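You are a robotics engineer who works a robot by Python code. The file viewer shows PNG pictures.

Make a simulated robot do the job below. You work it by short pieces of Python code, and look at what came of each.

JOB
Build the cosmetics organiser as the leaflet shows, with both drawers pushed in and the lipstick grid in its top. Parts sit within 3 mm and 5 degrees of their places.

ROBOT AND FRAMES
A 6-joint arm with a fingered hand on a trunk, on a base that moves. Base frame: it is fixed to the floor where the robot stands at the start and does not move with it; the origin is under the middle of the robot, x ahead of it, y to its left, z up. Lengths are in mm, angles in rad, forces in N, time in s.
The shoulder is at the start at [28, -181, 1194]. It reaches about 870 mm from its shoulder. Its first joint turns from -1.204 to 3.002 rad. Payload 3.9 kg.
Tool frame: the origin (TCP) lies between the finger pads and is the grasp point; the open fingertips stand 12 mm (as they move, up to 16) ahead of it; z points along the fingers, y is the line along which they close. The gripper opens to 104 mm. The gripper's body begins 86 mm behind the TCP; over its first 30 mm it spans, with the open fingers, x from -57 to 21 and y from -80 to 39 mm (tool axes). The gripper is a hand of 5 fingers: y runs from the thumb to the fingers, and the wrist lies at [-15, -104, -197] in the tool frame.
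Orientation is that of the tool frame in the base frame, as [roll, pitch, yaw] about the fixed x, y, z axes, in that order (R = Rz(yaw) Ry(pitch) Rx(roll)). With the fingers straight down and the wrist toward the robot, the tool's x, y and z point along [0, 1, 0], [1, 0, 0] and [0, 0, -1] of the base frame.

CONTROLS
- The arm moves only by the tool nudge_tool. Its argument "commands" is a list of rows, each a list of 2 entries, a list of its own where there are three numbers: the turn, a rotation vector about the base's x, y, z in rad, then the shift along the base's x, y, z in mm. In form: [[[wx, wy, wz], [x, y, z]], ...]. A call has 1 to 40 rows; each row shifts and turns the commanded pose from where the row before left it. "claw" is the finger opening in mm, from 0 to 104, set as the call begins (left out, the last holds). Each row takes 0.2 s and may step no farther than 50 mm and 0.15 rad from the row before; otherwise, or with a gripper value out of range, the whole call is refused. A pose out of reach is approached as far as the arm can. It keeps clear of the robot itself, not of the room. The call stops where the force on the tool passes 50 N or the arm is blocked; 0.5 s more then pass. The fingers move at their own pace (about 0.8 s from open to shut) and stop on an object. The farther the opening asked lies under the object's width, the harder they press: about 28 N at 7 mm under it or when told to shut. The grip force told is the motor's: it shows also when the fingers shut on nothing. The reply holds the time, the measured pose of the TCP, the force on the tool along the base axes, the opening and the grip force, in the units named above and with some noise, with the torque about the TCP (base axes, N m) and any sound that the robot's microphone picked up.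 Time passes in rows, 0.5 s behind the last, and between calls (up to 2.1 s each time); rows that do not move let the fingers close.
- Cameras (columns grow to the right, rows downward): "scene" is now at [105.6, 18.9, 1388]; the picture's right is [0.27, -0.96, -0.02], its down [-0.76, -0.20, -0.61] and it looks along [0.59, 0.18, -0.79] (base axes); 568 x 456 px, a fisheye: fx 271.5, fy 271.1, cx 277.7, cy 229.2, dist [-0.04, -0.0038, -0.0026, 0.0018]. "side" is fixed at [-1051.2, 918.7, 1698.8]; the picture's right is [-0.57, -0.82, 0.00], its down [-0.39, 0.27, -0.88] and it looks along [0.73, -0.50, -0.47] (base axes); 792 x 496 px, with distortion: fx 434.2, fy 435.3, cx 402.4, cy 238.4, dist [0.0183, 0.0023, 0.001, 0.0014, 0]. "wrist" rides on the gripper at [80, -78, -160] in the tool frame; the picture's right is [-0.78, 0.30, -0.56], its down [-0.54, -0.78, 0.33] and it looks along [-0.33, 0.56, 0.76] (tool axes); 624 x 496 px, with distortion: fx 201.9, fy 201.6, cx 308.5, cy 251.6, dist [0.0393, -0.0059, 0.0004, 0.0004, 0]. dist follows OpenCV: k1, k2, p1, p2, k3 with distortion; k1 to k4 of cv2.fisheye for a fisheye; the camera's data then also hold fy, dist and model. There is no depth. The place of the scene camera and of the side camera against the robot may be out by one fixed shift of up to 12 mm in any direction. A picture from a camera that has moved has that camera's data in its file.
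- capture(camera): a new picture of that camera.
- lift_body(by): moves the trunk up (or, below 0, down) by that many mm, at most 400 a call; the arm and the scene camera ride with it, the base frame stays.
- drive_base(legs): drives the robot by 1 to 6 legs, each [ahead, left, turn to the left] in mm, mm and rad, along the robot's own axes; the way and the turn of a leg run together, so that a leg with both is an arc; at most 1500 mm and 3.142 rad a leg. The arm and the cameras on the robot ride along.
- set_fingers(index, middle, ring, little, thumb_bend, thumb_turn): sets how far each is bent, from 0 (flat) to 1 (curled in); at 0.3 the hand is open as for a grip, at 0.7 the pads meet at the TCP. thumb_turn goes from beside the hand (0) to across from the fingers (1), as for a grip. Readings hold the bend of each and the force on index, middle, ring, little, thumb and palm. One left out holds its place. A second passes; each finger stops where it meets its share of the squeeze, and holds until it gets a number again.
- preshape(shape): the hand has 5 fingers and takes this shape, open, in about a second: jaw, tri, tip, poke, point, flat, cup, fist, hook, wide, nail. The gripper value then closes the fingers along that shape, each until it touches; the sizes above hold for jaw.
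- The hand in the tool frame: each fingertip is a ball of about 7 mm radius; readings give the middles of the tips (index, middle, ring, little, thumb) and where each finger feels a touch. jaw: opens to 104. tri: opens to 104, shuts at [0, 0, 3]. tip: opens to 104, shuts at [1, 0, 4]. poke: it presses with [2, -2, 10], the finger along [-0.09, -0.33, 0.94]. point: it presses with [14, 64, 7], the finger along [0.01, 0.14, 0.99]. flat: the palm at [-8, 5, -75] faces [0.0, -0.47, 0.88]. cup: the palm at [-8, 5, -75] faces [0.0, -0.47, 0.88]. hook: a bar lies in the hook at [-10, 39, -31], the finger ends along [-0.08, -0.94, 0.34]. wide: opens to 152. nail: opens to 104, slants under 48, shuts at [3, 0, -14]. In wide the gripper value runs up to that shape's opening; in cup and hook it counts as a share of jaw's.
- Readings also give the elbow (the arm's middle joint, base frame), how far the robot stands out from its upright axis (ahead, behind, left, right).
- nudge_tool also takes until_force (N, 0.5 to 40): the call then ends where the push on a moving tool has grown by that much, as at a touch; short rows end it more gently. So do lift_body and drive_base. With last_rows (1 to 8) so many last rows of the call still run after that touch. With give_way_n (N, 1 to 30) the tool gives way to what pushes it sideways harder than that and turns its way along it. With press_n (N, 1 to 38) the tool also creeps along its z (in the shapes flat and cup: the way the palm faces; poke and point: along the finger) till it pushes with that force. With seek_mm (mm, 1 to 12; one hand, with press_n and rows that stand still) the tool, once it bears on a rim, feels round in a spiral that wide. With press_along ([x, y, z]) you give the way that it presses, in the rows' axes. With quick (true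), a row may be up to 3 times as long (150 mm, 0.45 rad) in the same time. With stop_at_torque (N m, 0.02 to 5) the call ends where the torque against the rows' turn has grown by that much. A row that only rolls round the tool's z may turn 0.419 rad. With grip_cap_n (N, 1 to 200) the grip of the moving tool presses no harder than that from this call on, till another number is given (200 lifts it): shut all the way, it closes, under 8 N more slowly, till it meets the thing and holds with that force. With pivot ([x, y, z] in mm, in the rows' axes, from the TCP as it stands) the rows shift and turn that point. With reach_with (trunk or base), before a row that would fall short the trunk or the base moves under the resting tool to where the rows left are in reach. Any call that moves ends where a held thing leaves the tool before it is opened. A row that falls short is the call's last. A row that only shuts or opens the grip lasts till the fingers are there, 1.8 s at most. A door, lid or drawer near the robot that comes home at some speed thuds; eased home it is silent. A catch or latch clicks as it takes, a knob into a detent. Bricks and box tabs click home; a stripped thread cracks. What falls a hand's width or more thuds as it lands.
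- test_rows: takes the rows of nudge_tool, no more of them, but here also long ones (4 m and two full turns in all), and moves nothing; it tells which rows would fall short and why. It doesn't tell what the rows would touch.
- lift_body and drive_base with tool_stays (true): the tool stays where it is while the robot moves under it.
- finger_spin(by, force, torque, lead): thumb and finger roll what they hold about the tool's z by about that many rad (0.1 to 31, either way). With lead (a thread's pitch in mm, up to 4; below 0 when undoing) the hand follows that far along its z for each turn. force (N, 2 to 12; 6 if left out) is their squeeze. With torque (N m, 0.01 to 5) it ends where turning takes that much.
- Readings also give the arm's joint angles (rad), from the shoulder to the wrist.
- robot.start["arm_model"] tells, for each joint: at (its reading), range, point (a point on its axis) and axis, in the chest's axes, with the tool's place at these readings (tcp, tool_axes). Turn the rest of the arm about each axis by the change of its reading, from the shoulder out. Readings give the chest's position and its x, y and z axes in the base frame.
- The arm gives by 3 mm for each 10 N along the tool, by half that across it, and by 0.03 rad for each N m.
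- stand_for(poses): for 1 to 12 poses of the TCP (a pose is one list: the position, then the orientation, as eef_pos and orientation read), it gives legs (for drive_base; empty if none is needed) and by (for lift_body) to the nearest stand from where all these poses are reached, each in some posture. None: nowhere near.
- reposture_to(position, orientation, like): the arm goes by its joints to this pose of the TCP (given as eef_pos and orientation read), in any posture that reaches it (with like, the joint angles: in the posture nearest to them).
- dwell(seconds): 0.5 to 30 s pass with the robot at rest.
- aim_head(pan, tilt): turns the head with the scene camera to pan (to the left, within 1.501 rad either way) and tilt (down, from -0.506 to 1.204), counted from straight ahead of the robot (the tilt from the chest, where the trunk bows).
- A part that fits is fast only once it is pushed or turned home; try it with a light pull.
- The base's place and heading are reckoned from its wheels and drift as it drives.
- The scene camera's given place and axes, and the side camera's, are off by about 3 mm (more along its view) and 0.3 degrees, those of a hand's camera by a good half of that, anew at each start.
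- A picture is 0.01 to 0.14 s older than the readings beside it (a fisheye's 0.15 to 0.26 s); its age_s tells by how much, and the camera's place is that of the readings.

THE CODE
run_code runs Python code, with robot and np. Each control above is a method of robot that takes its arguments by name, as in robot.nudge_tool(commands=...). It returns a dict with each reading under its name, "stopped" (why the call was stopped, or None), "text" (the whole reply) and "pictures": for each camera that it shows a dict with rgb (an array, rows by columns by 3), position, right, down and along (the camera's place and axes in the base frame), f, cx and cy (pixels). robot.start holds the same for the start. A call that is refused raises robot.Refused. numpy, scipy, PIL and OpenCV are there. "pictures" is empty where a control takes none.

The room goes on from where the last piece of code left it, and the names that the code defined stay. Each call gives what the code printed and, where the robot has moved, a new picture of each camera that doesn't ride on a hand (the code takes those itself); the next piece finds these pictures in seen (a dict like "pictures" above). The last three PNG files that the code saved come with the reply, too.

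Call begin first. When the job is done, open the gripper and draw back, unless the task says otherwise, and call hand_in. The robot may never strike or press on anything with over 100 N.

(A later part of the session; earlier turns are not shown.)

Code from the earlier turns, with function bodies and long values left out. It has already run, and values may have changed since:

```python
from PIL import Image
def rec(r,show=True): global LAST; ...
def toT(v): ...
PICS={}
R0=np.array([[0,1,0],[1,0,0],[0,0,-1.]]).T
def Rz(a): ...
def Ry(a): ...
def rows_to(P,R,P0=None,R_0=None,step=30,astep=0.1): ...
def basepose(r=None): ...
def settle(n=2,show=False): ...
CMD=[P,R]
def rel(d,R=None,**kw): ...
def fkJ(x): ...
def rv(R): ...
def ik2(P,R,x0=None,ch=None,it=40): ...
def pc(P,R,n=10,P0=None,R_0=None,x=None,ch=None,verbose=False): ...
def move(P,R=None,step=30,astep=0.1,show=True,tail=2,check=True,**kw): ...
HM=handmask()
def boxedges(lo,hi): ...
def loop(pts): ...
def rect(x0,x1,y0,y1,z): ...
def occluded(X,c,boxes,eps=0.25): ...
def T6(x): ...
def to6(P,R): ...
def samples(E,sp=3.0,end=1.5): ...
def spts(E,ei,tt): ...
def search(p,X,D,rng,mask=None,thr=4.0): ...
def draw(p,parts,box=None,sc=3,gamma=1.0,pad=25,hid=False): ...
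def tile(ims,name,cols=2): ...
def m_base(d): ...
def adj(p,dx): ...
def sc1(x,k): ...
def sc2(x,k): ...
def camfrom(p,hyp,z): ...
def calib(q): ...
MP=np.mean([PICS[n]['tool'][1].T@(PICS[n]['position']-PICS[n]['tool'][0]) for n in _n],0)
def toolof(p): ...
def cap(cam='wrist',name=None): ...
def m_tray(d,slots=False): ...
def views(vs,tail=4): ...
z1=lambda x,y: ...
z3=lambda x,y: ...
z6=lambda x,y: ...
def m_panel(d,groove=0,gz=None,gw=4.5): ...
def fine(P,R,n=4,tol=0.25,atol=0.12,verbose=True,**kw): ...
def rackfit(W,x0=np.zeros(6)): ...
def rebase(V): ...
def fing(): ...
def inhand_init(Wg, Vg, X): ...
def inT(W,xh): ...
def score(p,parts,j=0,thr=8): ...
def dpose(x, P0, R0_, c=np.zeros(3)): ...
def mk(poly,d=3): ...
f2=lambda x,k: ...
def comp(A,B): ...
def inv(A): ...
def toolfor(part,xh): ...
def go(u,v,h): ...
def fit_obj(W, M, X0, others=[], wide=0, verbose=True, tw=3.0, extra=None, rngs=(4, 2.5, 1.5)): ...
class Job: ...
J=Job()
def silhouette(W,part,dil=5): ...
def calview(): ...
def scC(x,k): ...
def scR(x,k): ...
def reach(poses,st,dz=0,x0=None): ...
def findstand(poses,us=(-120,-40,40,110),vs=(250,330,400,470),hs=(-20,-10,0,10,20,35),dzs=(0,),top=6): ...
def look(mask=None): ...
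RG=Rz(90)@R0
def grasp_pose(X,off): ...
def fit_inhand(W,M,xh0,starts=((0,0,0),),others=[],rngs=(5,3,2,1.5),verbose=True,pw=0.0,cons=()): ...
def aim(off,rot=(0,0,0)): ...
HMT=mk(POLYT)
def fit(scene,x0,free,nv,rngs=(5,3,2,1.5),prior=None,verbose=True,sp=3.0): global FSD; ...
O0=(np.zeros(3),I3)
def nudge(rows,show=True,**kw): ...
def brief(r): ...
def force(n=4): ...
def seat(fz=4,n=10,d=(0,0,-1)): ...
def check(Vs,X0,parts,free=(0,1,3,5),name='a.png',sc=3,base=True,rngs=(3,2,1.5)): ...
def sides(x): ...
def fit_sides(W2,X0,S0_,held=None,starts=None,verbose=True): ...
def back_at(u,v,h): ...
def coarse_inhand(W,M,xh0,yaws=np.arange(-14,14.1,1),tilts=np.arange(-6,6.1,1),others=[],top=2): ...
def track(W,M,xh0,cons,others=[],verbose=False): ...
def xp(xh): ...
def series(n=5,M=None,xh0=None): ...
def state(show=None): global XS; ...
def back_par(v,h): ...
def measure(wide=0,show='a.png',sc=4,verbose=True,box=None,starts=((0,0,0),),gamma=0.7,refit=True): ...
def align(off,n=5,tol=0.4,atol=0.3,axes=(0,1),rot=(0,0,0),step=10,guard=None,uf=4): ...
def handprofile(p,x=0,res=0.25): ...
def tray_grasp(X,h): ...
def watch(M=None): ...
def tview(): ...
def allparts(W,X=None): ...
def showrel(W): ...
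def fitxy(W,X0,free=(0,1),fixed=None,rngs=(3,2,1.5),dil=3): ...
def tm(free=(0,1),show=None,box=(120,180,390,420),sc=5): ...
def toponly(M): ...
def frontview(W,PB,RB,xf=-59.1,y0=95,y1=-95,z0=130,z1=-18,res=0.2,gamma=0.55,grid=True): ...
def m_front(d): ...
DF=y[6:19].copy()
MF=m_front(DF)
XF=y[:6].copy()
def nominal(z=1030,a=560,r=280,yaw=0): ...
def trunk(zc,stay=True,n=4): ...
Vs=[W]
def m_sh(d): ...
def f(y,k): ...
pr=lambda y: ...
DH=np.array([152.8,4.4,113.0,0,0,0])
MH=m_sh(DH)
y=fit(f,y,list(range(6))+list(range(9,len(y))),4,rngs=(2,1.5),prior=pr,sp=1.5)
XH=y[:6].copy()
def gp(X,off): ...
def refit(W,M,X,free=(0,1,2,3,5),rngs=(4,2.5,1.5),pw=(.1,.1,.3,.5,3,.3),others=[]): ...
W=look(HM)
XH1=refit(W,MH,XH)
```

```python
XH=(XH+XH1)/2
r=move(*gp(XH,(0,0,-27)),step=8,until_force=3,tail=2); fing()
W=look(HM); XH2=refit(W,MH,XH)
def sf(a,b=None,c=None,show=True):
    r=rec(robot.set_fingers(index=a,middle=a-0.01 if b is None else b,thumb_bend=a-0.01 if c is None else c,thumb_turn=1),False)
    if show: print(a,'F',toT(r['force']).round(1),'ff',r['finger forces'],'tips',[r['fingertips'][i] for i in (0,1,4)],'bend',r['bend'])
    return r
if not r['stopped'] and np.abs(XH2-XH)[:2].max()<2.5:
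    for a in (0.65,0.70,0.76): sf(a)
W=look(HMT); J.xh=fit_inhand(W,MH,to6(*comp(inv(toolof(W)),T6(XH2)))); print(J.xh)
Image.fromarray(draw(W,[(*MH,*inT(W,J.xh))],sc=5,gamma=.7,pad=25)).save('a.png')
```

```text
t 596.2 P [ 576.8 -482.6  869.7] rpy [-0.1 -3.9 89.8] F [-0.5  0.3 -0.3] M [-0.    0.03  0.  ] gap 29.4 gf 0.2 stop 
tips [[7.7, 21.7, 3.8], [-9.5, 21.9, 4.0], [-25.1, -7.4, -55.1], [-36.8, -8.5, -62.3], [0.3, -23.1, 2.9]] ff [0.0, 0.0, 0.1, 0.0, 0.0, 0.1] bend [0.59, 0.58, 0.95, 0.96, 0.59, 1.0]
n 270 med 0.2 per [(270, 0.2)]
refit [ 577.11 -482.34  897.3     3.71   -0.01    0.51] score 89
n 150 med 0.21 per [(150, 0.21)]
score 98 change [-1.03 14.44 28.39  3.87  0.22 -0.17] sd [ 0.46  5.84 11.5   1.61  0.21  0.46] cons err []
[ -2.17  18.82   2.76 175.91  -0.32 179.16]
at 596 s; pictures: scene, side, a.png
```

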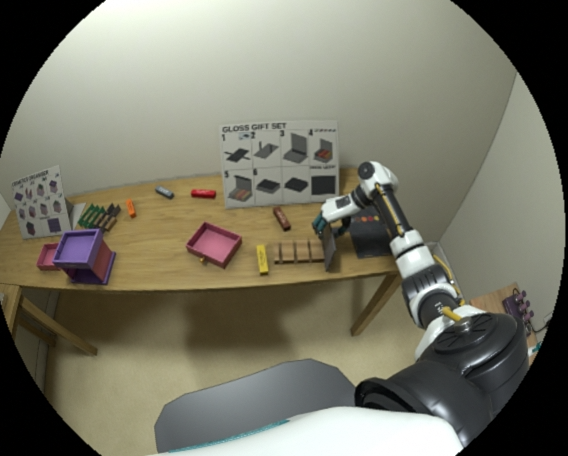

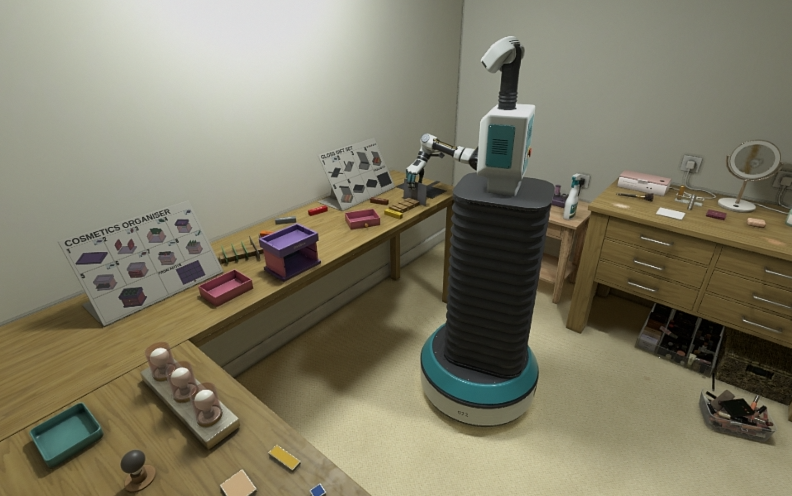

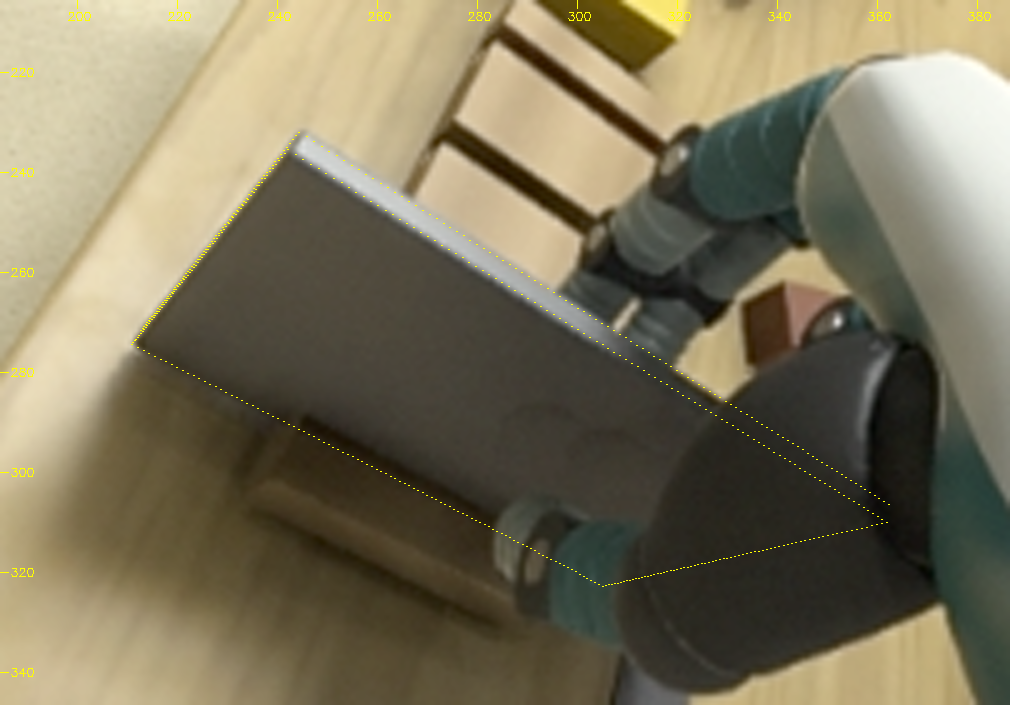

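```python
for a in (0.65,0.70,0.76): sf(a)
def plane_cons(t,ax=1,w=3,sg=None,r=7.0):
    T=np.array(LAST['fingertips']); mid=((T[0]+T[1])/2+T[4])/2
    return [(mid,ax,0.0,w)]
W=look(HMT); J.cons=plane_cons(4.4); x0=to6(*comp(inv(toolof(W)),T6(XH)))
J.xh=fit_inhand(W,MH,x0,cons=J.cons,pw=np.array([.1,.1,.1,.1,.1,.1]),rngs=(4,2.5,1.5)); print(x0,J.xh)
Image.fromarray(draw(W,[(*MH,*inT(W,J.xh))],sc=5,gamma=.7,pad=25)).save('a.png')
```

```text
0.65 F [0.7 0.2 0. ] ff [0.0, 0.1, 0.1, 0.1, 0.0, 0.1] tips [[5.4, 14.2, 4.1], [-10.9, 15.5, 3.8], [-1.1, -15.4, 2.8]] bend [0.64, 0.64, 0.95, 0.96, 0.64, 1.0]
0.7 F [ 0.2 -0.1  0.1] ff [2.4, 0.2, 0.0, 0.0, 2.5, 0.1] tips [[6.9, 6.8, 4.0], [-11.1, 7.9, 4.1], [0.3, -9.9, 2.8]] bend [0.7, 0.69, 0.95, 0.96, 0.68, 1.0]
0.76 F [-0.1  0.4  0.2] ff [3.6, 7.3, 0.0, 0.0, 11.0, 0.1] tips [[5.8, 7.9, 4.7], [-11.2, 6.6, 2.3], [0.3, -7.8, 3.5]] bend [0.7, 0.71, 0.95, 0.96, 0.7, 1.0]
n 173 med 0.08 per [(173, 0.08)]
score 129 change [-0.59 -0.34  0.22 -1.22 -1.01  3.1 ] sd [0.09 0.19 0.48 0.16 0.12 0.17] cons err [0.05]
[  -0.02    0.16  -27.    179.67   -0.05 -179.93] [  -0.13   -0.75  -26.78 -179.08    0.92 -176.82]
at 599 s; pictures: scene, side, a.png
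```

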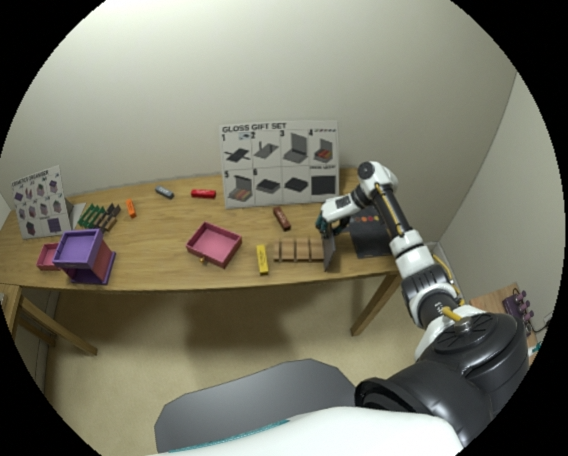

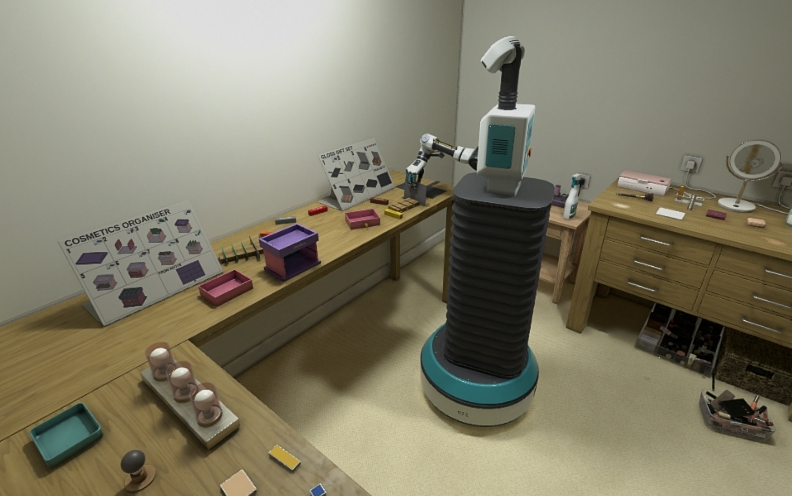

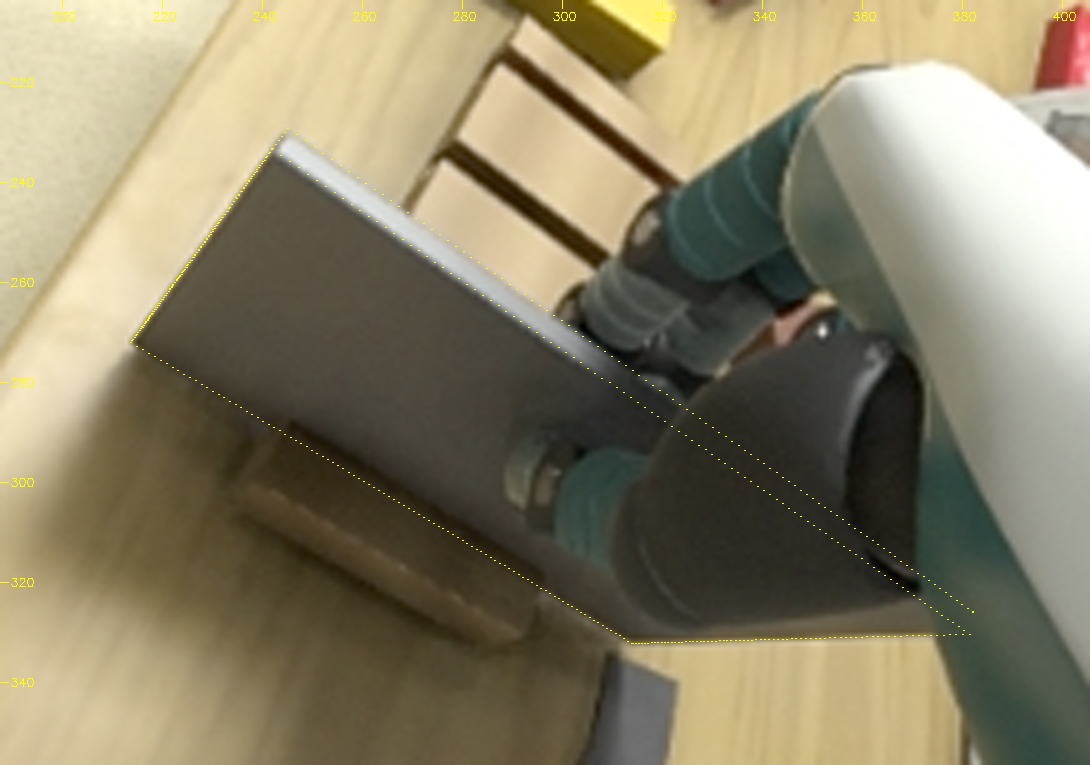

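```python
up=T6(XH)[1][:,2]
rel(up*12,step=2,until_force=6); rel(up*25,step=5,until_force=6); rel(up*70,step=15)
J.M=MH; J.mask=HMT
def ih(show='a.png',sc=5,rngs=(4,2.5,1.5),verbose=False,starts=((0,0,0),)):
    W=look(J.mask); J.W=W; J.xh=fit_inhand(W,J.M,J.xh,starts=starts,cons=J.cons,pw=np.ones(6)*.05,rngs=rngs,verbose=verbose); J.sc=score(W,[(*J.M,*inT(W,J.xh))])
    print('t',LAST['clock'],'xh',J.xh,'sc',round(J.sc),'ff',LAST['finger forces'])
    if show: Image.fromarray(draw(W,[(*J.M,*inT(W,J.xh))],sc=sc,gamma=.7,pad=25)).save(show)
    return W
J.cons=plane_cons(4.4); W=ih(verbose=True)
```

```text
t 600.9 P [ 576.6 -483.4  883.6] rpy [-0.1 -3.9 89.9] F [-0.4 -0.6 -0.2] M [-0.05 -0.02  0.05] gap 1.9 gf 11.2 stop 
t 602.7 P [ 577.  -484.4  907.7] rpy [-0.1 -3.9 89.8] F [ 0.2 -0.8 -0.8] M [0.02 0.   0.01] gap 2.6 gf 10.7 stop 
t 604.2 P [ 575.6 -488.7  979.6] rpy [-0.1 -3.9 89.8] F [-0.2  0.2 -1. ] M [ 0.03 -0.01  0.01] gap 2.6 gf 10.5 stop 
n 86 med 0.4 per [(86, 0.4)]
score 14 change [-1.22 -0.89 -4.37 -0.26 -0.22  0.41] sd [0.22 0.22 0.98 0.48 0.26 0.55] cons err [-0.02]
t 604.2 xh [  -1.25   -1.76  -31.15 -178.81    1.12 -176.4 ] sc 15 ff [5.0, 5.6, 0.0, 0.0, 10.7, 0.0]
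at 604 s; pictures: scene, side, a.png
```

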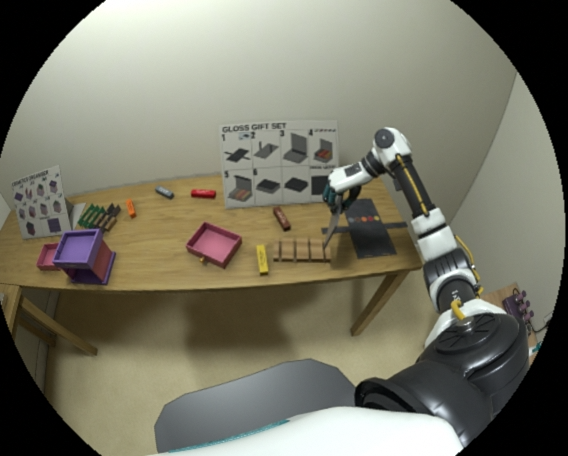

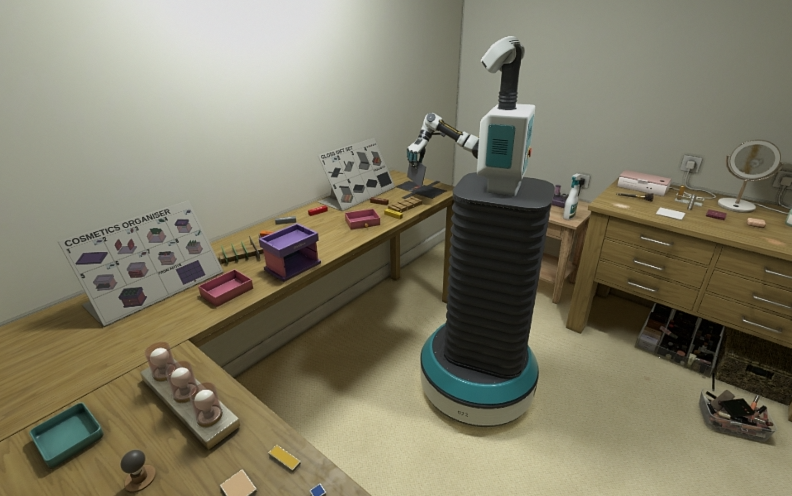

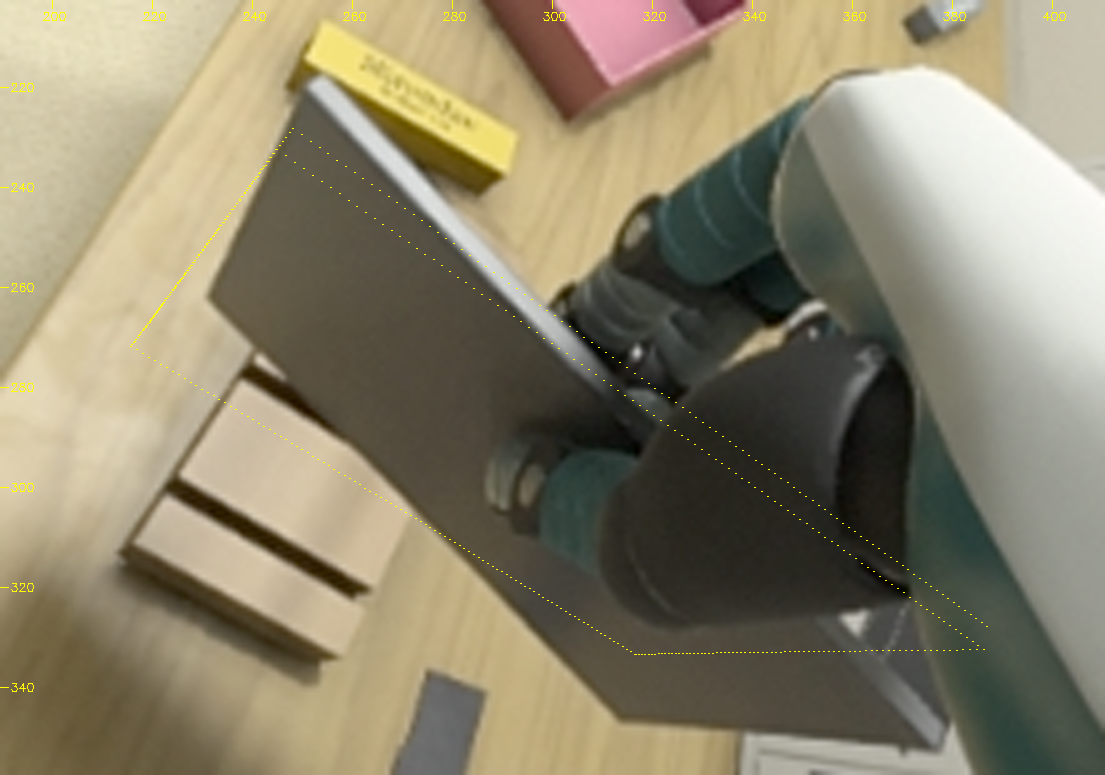

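```python
fing()
J.xh=np.array([0,0,-27,180,0,-176.8])
W=ih(starts=[(a,0,b) for a in(-5,0,5) for b in (8,11,14,17)],verbose=True)
for i in range(3):
    settle(4); J.cons=plane_cons(4.4); W=ih(); print([LAST['fingertips'][i] for i in (0,1,4)])
```

```text
tips [[5.7, 9.4, 4.8], [-11.2, 3.4, -0.8], [-25.1, -7.4, -55.1], [-36.8, -8.5, -62.3], [2.8, -8.4, 3.0]] ff [5.0, 5.6, 0.0, 0.0, 10.7, 0.0] bend [0.68, 0.72, 0.95, 0.96, 0.7, 1.0]
n 173 med 0.1 per [(173, 0.1)]
score 120 change [ 0.74 -1.24  0.87 -3.69 -5.91 15.56] sd [0.18 0.2  0.36 0.1  0.19 0.13] cons err [0.32]
t 604.2 xh [   3.72   -2.58  -25.93 -175.25    5.07 -161.01] sc 140 ff [5.0, 5.6, 0.0, 0.0, 10.7, 0.0]
t 605.1 xh [   3.7    -2.6   -25.94 -175.24    5.04 -161.01] sc 141 ff [5.0, 5.5, 0.0, 0.0, 10.7, 0.0]
[[5.7, 9.4, 4.8], [-11.2, 3.4, -0.8], [2.8, -8.4, 3.0]]
t 606.0 xh [   3.71   -2.59  -25.94 -175.24    5.06 -161.01] sc 141 ff [5.0, 5.4, 0.0, 0.0, 10.6, 0.0]
[[5.7, 9.4, 4.8], [-11.2, 3.4, -0.8], [2.8, -8.4, 3.0]]
t 606.9 xh [   3.71   -2.58  -25.93 -175.24    5.06 -161.  ] sc 141 ff [5.0, 5.5, 0.0, 0.1, 10.7, 0.0]
[[5.7, 9.4, 4.8], [-11.2, 3.4, -0.8], [2.8, -8.4, 3.0]]
at 607 s; pictures: scene, side, a.png
```

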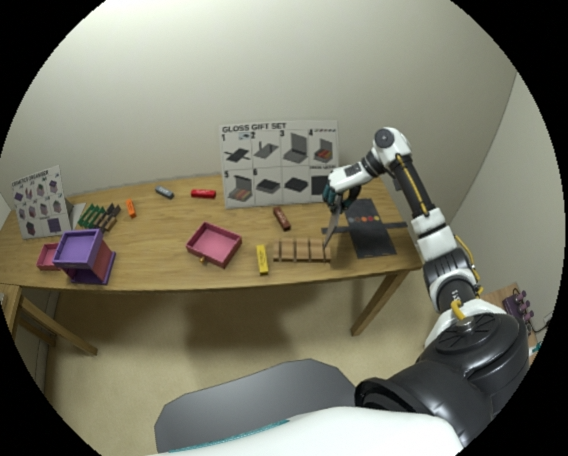

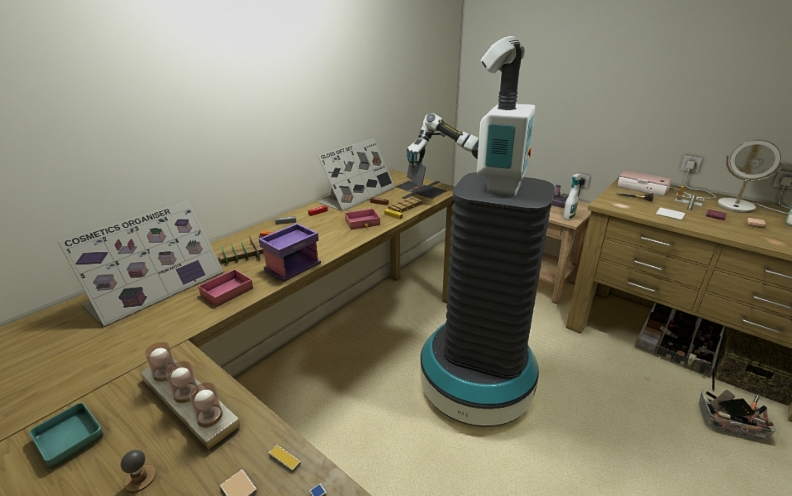

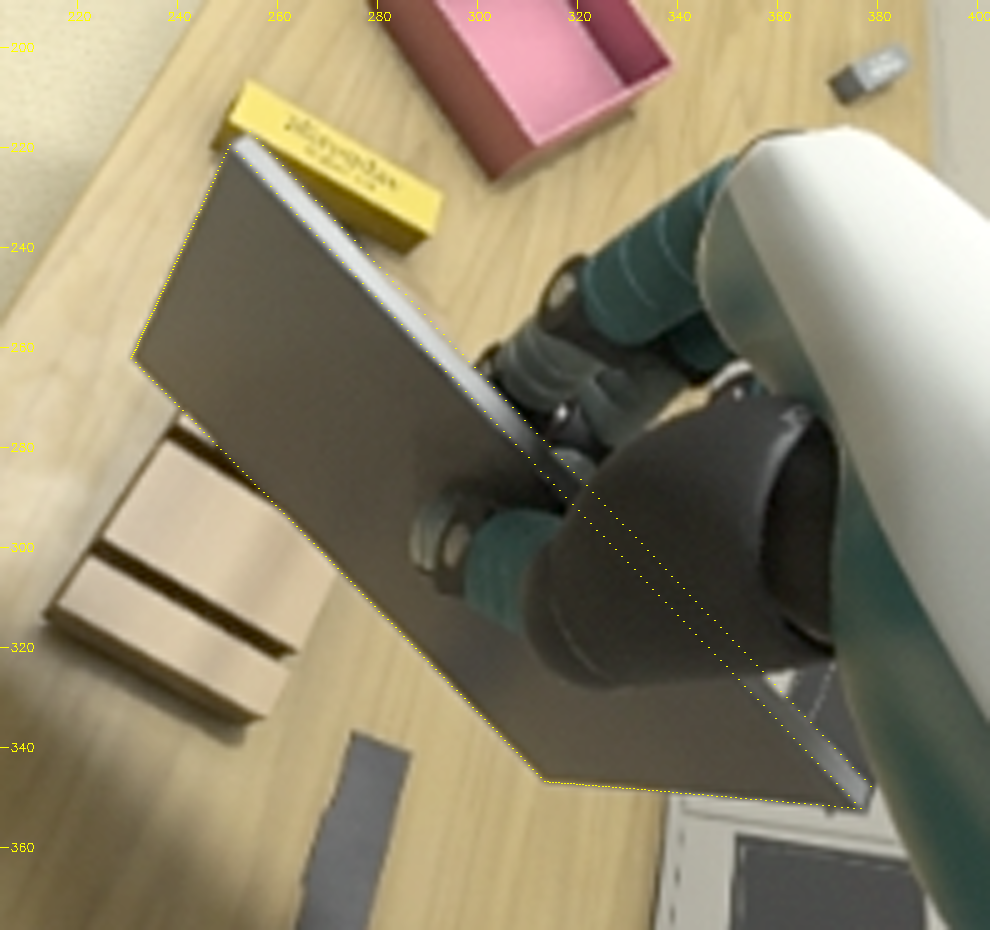

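```python
GH=(np.array([DF[9]-DH[2],0,(DF[3]+DF[4])/2]),np.array([[0,0,-1],[-1,0,0],[0,1,0.]]))
J.goal=GH; J.ref=np.array([0,0,-DH[2]]); J.X=XF.copy(); J.fixed=[(MF,O0)]
CHF=(np.array([-313.89,346.74,1020.]),Rz(30)@Ry(15.7)); print(CHF[1])
for off in (-130,-60,0):
    P,R=aim((off,0,0)); o=ik2(P,R,np.array([0.27,0.39,1.65,-2.1,-0.77,2.29]),CHF); print(P,o['x'],o['err'],o['mar'],o['sv'],o['wrist'],'cam',P+R@MP)
```

```text
[[ 0.83 -0.5   0.23]
 [ 0.48  0.87  0.14]
 [-0.27  0.    0.96]]
[355.46 322.1  843.07] [ 0.25  0.64  1.67 -2.06 -0.52  2.25] 0.13591270769442262 0.7475511346577446 72.50904479890916 [157.88 251.33 765.66] cam [182.55 355.1  758.63]
[425.44 323.99 843.04] [ 0.46  0.62  1.44 -2.31 -0.46  2.52] 0.0386836420401007 0.4785754475317998 68.4157415754494 [227.87 253.27 765.55] cam [252.53 356.99 758.6 ]
[485.41 325.61 843.01] [ 0.66  0.6   1.21 -2.62 -0.45  2.81] 0.0007260000674327427 0.19584324876791737 68.6733575302632 [287.87 254.89 765.52] cam [312.5  358.61 758.58]
at 607 s; pictures: none, as the robot has not moved
```

```python
rel((0,0,60),step=15,show=False)
move(*nominal(1040),step=20,astep=0.08)
W=ih(show=None)
go(-335,330,32); brief(LAST)
J.cons=plane_cons(4.4); W=ih(show=None)
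u,v,h=basepose()
move([260,323,980],Ry(-45)@R0,step=15,astep=0.06); J.cons=plane_cons(4.4); W=ih()
```

```text
t 612.1 P [ 626.9 -367.8 1038.4] rpy [ 0.1 -0.  21.2] F [-0.3 -0.3 -1.9] M [-0.03 -0.    0.01] gap 2.6 gf 10.8 stop 
t 612.1 xh [   3.88   -2.54  -25.2  -175.22    5.25 -160.19] sc 150 ff [5.1, 5.5, 0.0, 0.0, 10.7, 0.0]
t 617.2 P [ 293.   389.5 1038. ] rpy [ 0.1  0.1 32.9] F [ 0.6 -0.1 -1.5] M [0.04 0.02 0.  ] gap 2.6 gf 11.0 stop 
base [-332.8  325.4   32.6]
t 617.6 P [ 293.   390.1 1039.4] rpy [ 0.1  0.1 32.9] F [-1.1 -0.5 -0.7] M [0.   0.01 0.03] gap 2.6 gf 10.3 stop 
t 617.6 xh [   3.43   -2.34  -25.06 -175.41    5.37 -159.97] sc 139 ff [5.1, 5.5, 0.0, 0.0, 10.8, 0.1]
t 621.1 P [265.  333.7 989.2] rpy [ -2.4 -37.6   6.9] F [ 0.2 -0.9 -2.4] M [0.05 0.03 0.02] gap 2.6 gf 10.9 stop 
   !! ["out of reach, approached as far as the arm can: row 15 (row 15: the arm would meet the robot's body; short by 4.0 mm and 0.035 rad)"]
t 621.1 xh [   3.91   -1.71  -26.55 -177.67    5.56 -158.02] sc 132 ff [5.0, 5.4, 0.1, 0.1, 11.1, 0.0]
at 621 s; pictures: scene, side, a.png
```

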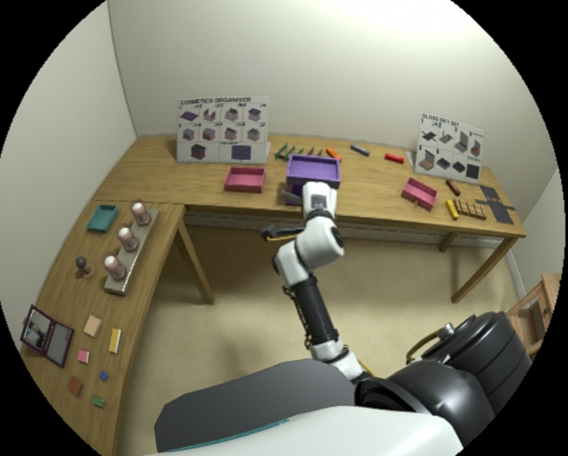

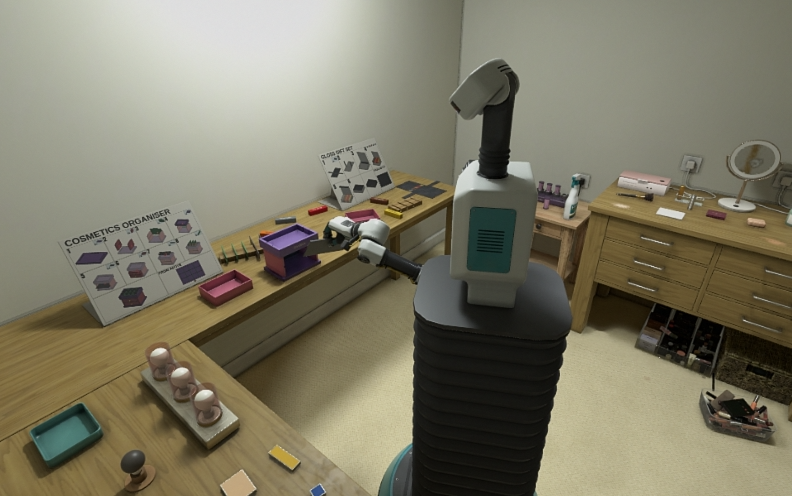

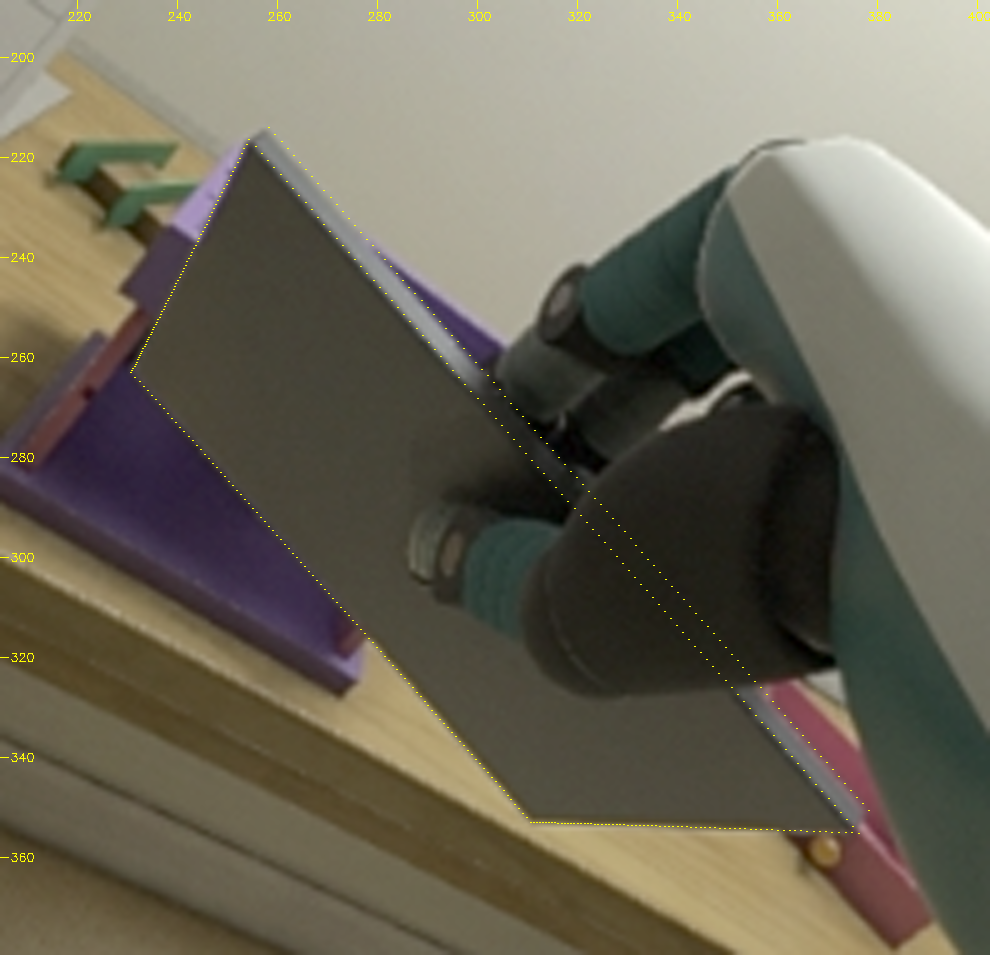

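```python
def tr(P,R,**kw):
    t=robot.test_rows(commands=rows_to(P,R,CMD[0],CMD[1],step=50,astep=0.15)); print(t['text'][:400]); return t
P,R=aim((-185,-10,60),(0,20,0)); print(P,pc(P,R)); t=tr(P,R)
r=move(P,R,step=15,astep=0.06); J.cons=plane_cons(4.4); W=ih()
trunk(1030); J.cons=plane_cons(4.4); W=ih(); print(LAST['joint angles'])
```

```text
[307.19 310.66 932.92] {'err': 0.15, 'mar': 0.44, 'sv': 40.25, 'ez': 961.84, 'x': array([-0.08,  0.47,  1.41, -2.33, -0.48,  2.48]), 'elbow': array([-139.,   54.,  997.])}
every row is in reach
fingertips at the last pose, as now bent (base frame): [[209.0, 396.0, 937.0], [212.0, 377.0, 938.0], [172.0, 341.0, 955.0], [172.0, 328.0, 960.0], [207.0, 385.0, 923.0]]
t 624.6 P [307.4 310.4 933.2] rpy [-38.7 -60.9  50.3] F [-0.1  0.  -0.7] M [ 0.01  0.02 -0.04] gap 2.5 gf 10.0 stop 
t 624.6 xh [   3.61   -0.6   -26.39 -179.11    5.65 -156.41] sc 93 ff [4.9, 5.2, 0.1, 0.0, 11.2, 0.1]
chest [-291.  343. 1019.] None []
t 629.0 xh [   3.83    0.21  -26.4   179.84    6.28 -154.76] sc 98 ff [5.0, 5.2, 0.0, 0.0, 11.1, 0.0]
[0.024, 0.983, 0.0, 2.318, -0.757, -0.827, 1.213]
at 629 s; pictures: scene, side, a.png
```

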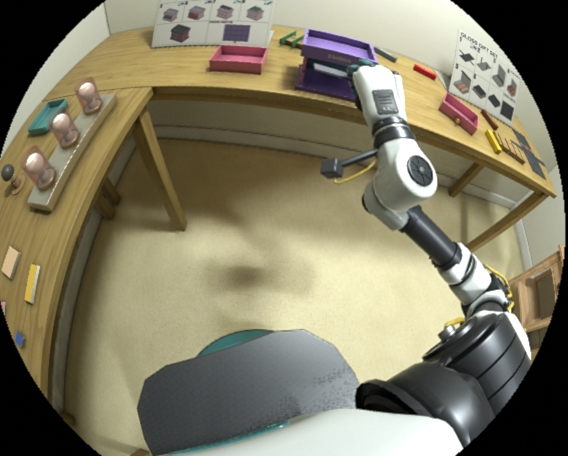

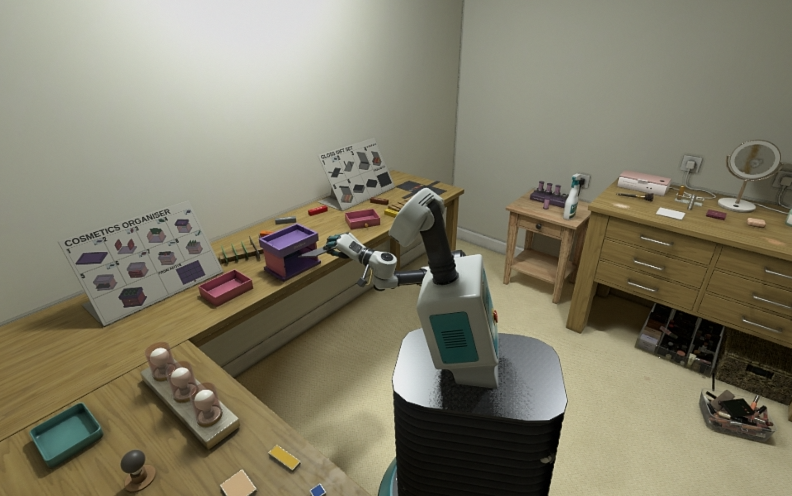

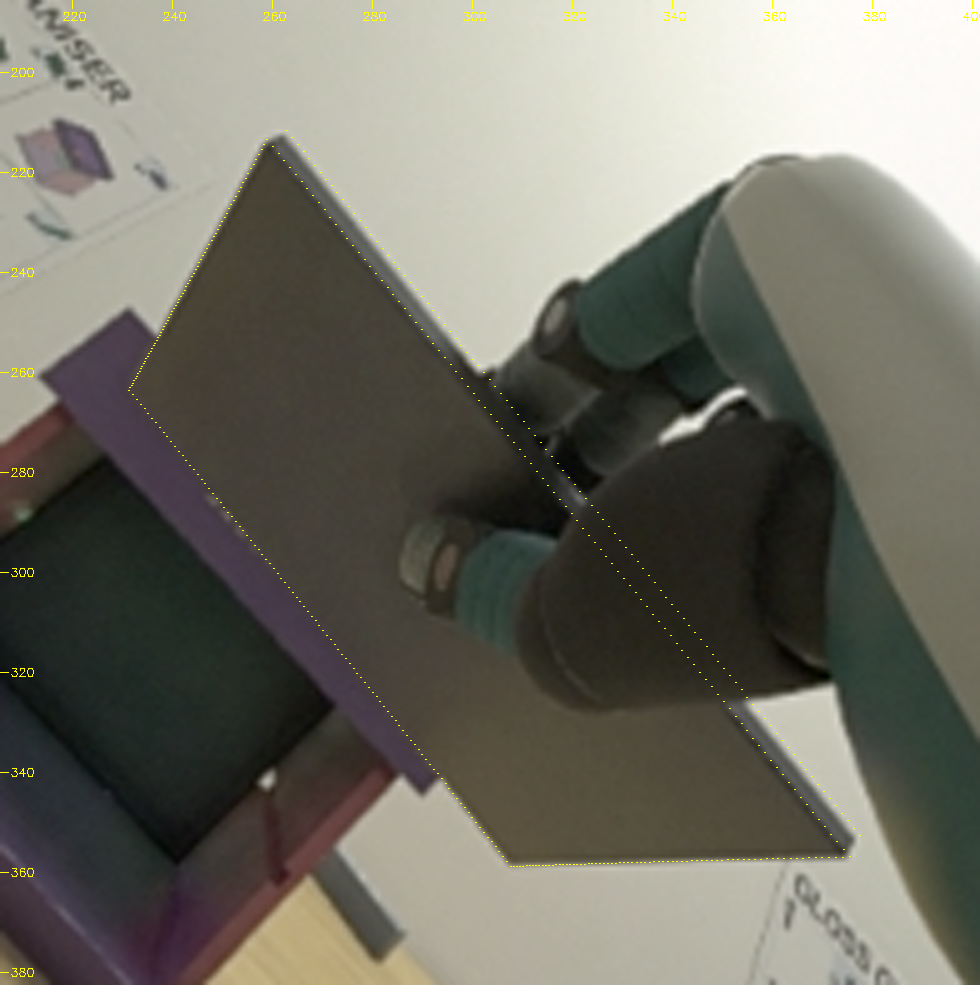

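```python
fing()
def meas(wide=0,show='a.png',sc=4,box=None,verbose=False,gamma=.6,free=(0,1,2,5)):
    W=look(J.mask); J.W=W; J.cons=J.consf()
    oth=[(*m,*comp(T6(J.X),o)) for m,o in J.fixed]
    J.xh=fit_inhand(W,J.M,J.xh,others=oth,rngs=J.rngs,cons=J.cons,pw=J.pw,verbose=verbose); held=(*J.M,*inT(W,J.xh)); J.sc=score(W,[held]+oth)
    W2=dict(W); W2['mask']=J.mask|silhouette(W,held,5)
    X0=J.X.copy()
    if wide: J.X=fit_obj(W2,J.fixed,J.X,others=[held],wide=wide,verbose=verbose,tw=8)
    else: J.X=fit(lambda x,k:(W2,[(*m,*comp(T6(x),o)) for m,o in J.fixed]+[([],held[1],held[2],held[3])]),X0,range(6),1,rngs=(3,2,1.5),prior=lambda y:np.r_[(y-X0)[:3]*0.2,y[3:5]*8,(y-X0)[5]*2],sp=2,verbose=verbose)
    J.sx=score(W2,[(*m,*comp(T6(J.X),o)) for m,o in J.fixed]+[held])
    J.rel=comp(inv(comp(T6(J.X),J.goal)),inT(W,J.xh)); e=J.goal[1]@(J.rel[0]+J.rel[1]@J.ref-J.ref); J.e=e; J.a=J.goal[1]@np.degrees(rv(J.rel[1]))
    print('t',LAST['clock'],'xh',J.xh,'sc',round(J.sc),round(J.sx),'X',J.X[[0,1,2,5]],'REL',e,'rot',J.a)
    if show: Image.fromarray(draw(W,allparts(W),box=box,sc=sc,gamma=gamma)).save(show)
    return e
J.consf=lambda:plane_cons(4.4); J.pw=np.ones(6)*.05; J.rngs=(4,2.5,1.5)
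meas(wide=24,verbose=True)
```

```text
tips [[5.7, 9.4, 4.8], [-10.4, 2.2, -0.9], [-25.1, -7.4, -55.1], [-36.8, -8.5, -62.3], [3.3, -8.3, 2.9]] ff [5.0, 5.2, 0.0, 0.0, 11.1, 0.0] bend [0.68, 0.73, 0.95, 0.96, 0.7, 1.0]
n 170 med 0.12 per [(170, 0.12)]
score 100 change [-0.02 -0.01  0.01  0.    0.02 -0.02] sd [0.19 0.18 0.3  0.14 0.21 0.18] cons err [0.19]
n 524 med 0.13 per [(524, 0.13)]
obj [519.87 335.58 794.01   0.03   0.09   1.91] sd [0.33 0.21 0.12 0.05 0.07 0.26]
t 629.0 xh [   3.8     0.19  -26.38  179.83    6.27 -154.78] sc 99 368 X [519.87 335.58 794.01   1.91] REL [-188.46  -18.11   60.12] rot [ 3.65 22.62 -1.77]
at 629 s; pictures: a.png
```

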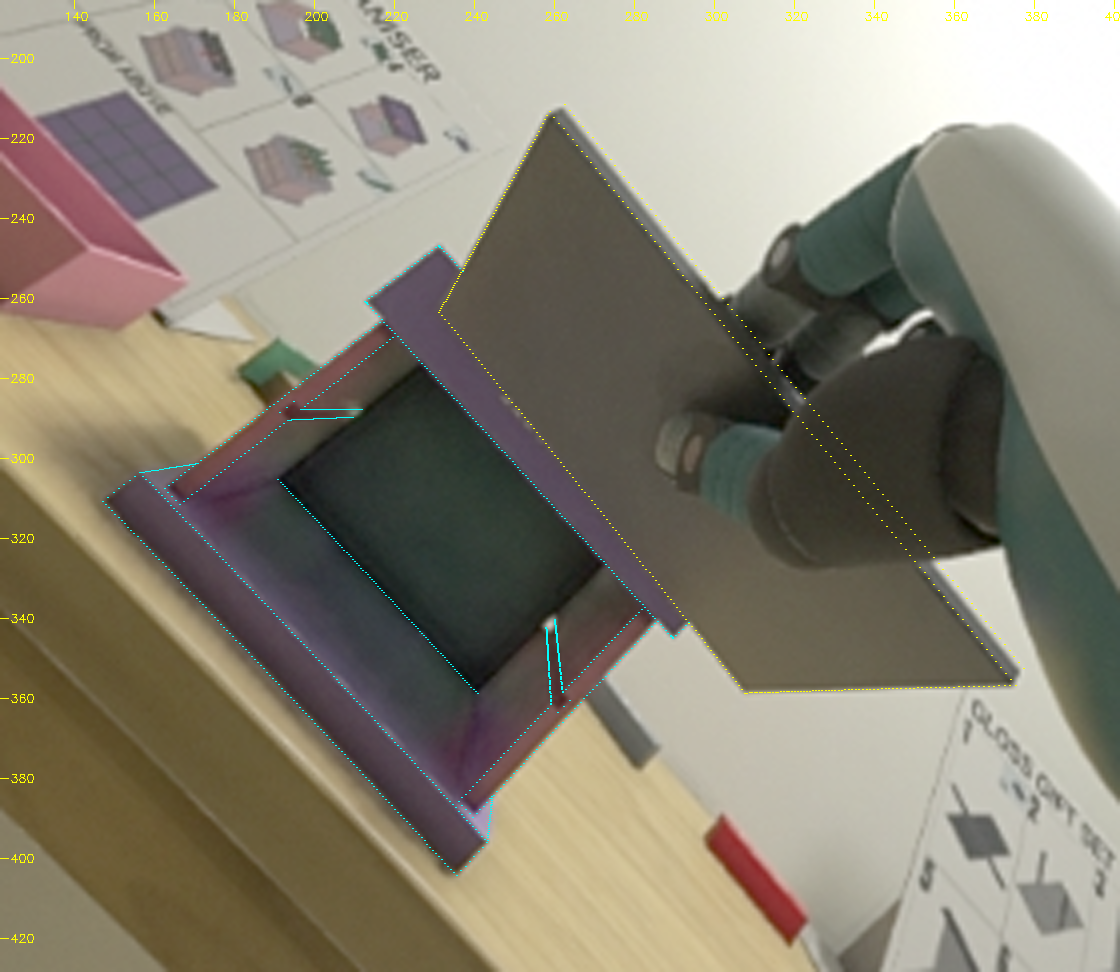

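```python
P,R=aim((-140,0,0)); print(P,pc(P,R,verbose=True)); print(pc(*aim((-20,0,0)),P0=P,R_0=R,x=pc(P,R)['x'],verbose=True))
r=move(P,R,step=12,astep=0.05,tail=3)
meas(verbose=True)
```

```text
0.1 [ 0.03  0.93  2.25 -0.86 -0.75  1.26] 0.1 18 elbow [-36. -20. 811.] wrist [103. 236. 904.]
0.2 [ 0.03  0.89  2.19 -0.98 -0.69  1.33] 0.1 26 elbow [-43. -14. 800.] wrist [108. 237. 887.]
0.3 [ 0.03  0.87  2.13 -1.12 -0.65  1.43] 0.1 34 elbow [-46. -11. 794.] wrist [114. 238. 870.]
0.4 [ 0.03  0.85  2.07 -1.26 -0.62  1.55] 0.0 44 elbow [-49.  -8. 790.] wrist [120. 239. 853.]
0.5 [ 0.04  0.83  2.01 -1.41 -0.6   1.67] 0.0 54 elbow [-50.  -5. 786.] wrist [126. 239. 836.]
0.6 [ 0.05  0.82  1.96 -1.55 -0.59  1.79] 0.0 63 elbow [-50.  -1. 782.] wrist [133. 240. 819.]
0.7 [ 0.07  0.8   1.9  -1.69 -0.59  1.91] 0.0 70 elbow [-50.   4. 778.] wrist [139. 241. 802.]
0.8 [ 0.08  0.78  1.85 -1.83 -0.6   2.02] 0.0 75 elbow [-50.   9. 773.] wrist [147. 242. 785.]
0.9 [ 0.1   0.76  1.79 -1.96 -0.62  2.12] 0.0 79 elbow [-49.  15. 768.] wrist [154. 243. 769.]
1.0 [ 0.12  0.74  1.74 -2.09 -0.64  2.22] 0.0 84 elbow [-49.  22. 763.] wrist [162. 244. 753.]
[348.47 329.23 840.89] {'err': 0.13, 'mar': 0.26, 'sv': 17.93, 'ez': 762.89, 'x': array([ 0.12,  0.74,  1.74, -2.09, -0.64,  2.22]), 'elbow': array([-49.,  22., 763.])}
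0.1 [ 0.16  0.74  1.7  -2.11 -0.63  2.25] 0.0 82 elbow [-42.  27. 762.] wrist [174. 244. 753.]
0.2 [ 0.2   0.73  1.66 -2.15 -0.61  2.29] 0.0 81 elbow [-35.  33. 762.] wrist [186. 244. 753.]
0.3 [ 0.23  0.73  1.63 -2.18 -0.6   2.33] 0.0 80 elbow [-28.  39. 761.] wrist [198. 245. 753.]
0.4 [ 0.27  0.73  1.59 -2.22 -0.58  2.37] 0.0 79 elbow [-21.  44. 761.] wrist [210. 245. 753.]
0.5 [ 0.3   0.72  1.55 -2.26 -0.57  2.42] 0.0 78 elbow [-14.  50. 761.] wrist [222. 246. 752.]
0.6 [ 0.34  0.72  1.51 -2.31 -0.56  2.46] 0.0 78 elbow [ -7.  57. 762.] wrist [234. 246. 752.]
0.7 [ 0.38  0.71  1.47 -2.36 -0.55  2.51] 0.0 77 elbow [  0.  63. 762.] wrist [246. 246. 752.]
0.8 [ 0.42  0.7   1.43 -2.41 -0.55  2.56] 0.0 77 elbow [  8.  69. 763.] wrist [258. 247. 752.]
0.9 [ 0.46  0.7   1.38 -2.46 -0.54  2.61] 0.0 76 elbow [ 15.  76. 765.] wrist [270. 247. 752.]
1.0 [ 0.5   0.69  1.34 -2.52 -0.54  2.67] 0.0 76 elbow [ 22.  83. 766.] wrist [282. 248. 752.]
{'err': 0.0, 'mar': 0.34, 'sv': 76.02, 'ez': 761.08, 'x': array([ 0.5 ,  0.69,  1.34, -2.52, -0.54,  2.67]), 'elbow': array([ 22.,  83., 766.])}
t 632.0 P [348.3 329.9 838.9] rpy [-89.6 -64.8  97.8] F [ 0.2  0.3 -1.7] M [-0.    0.03 -0.02] gap 2.6 gf 10.6 stop 
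n 173 med 0.08 per [(173, 0.08)]
score 146 change [-0.21 -0.13  1.07  0.48  0.35  0.8 ] sd [0.18 0.15 0.25 0.11 0.16 0.15] cons err [0.23]
n 519 med 0.17 per [(519, 0.17)]
t 632.0 xh [   3.43    0.34  -25.33  179.25    6.16 -154.04] sc 146 203 X [521.78 335.72 795.6    1.98] REL [-140.76    0.04   -2.98] rot [0.71 1.17 0.02]
at 632 s; pictures: scene, side, a.png
```

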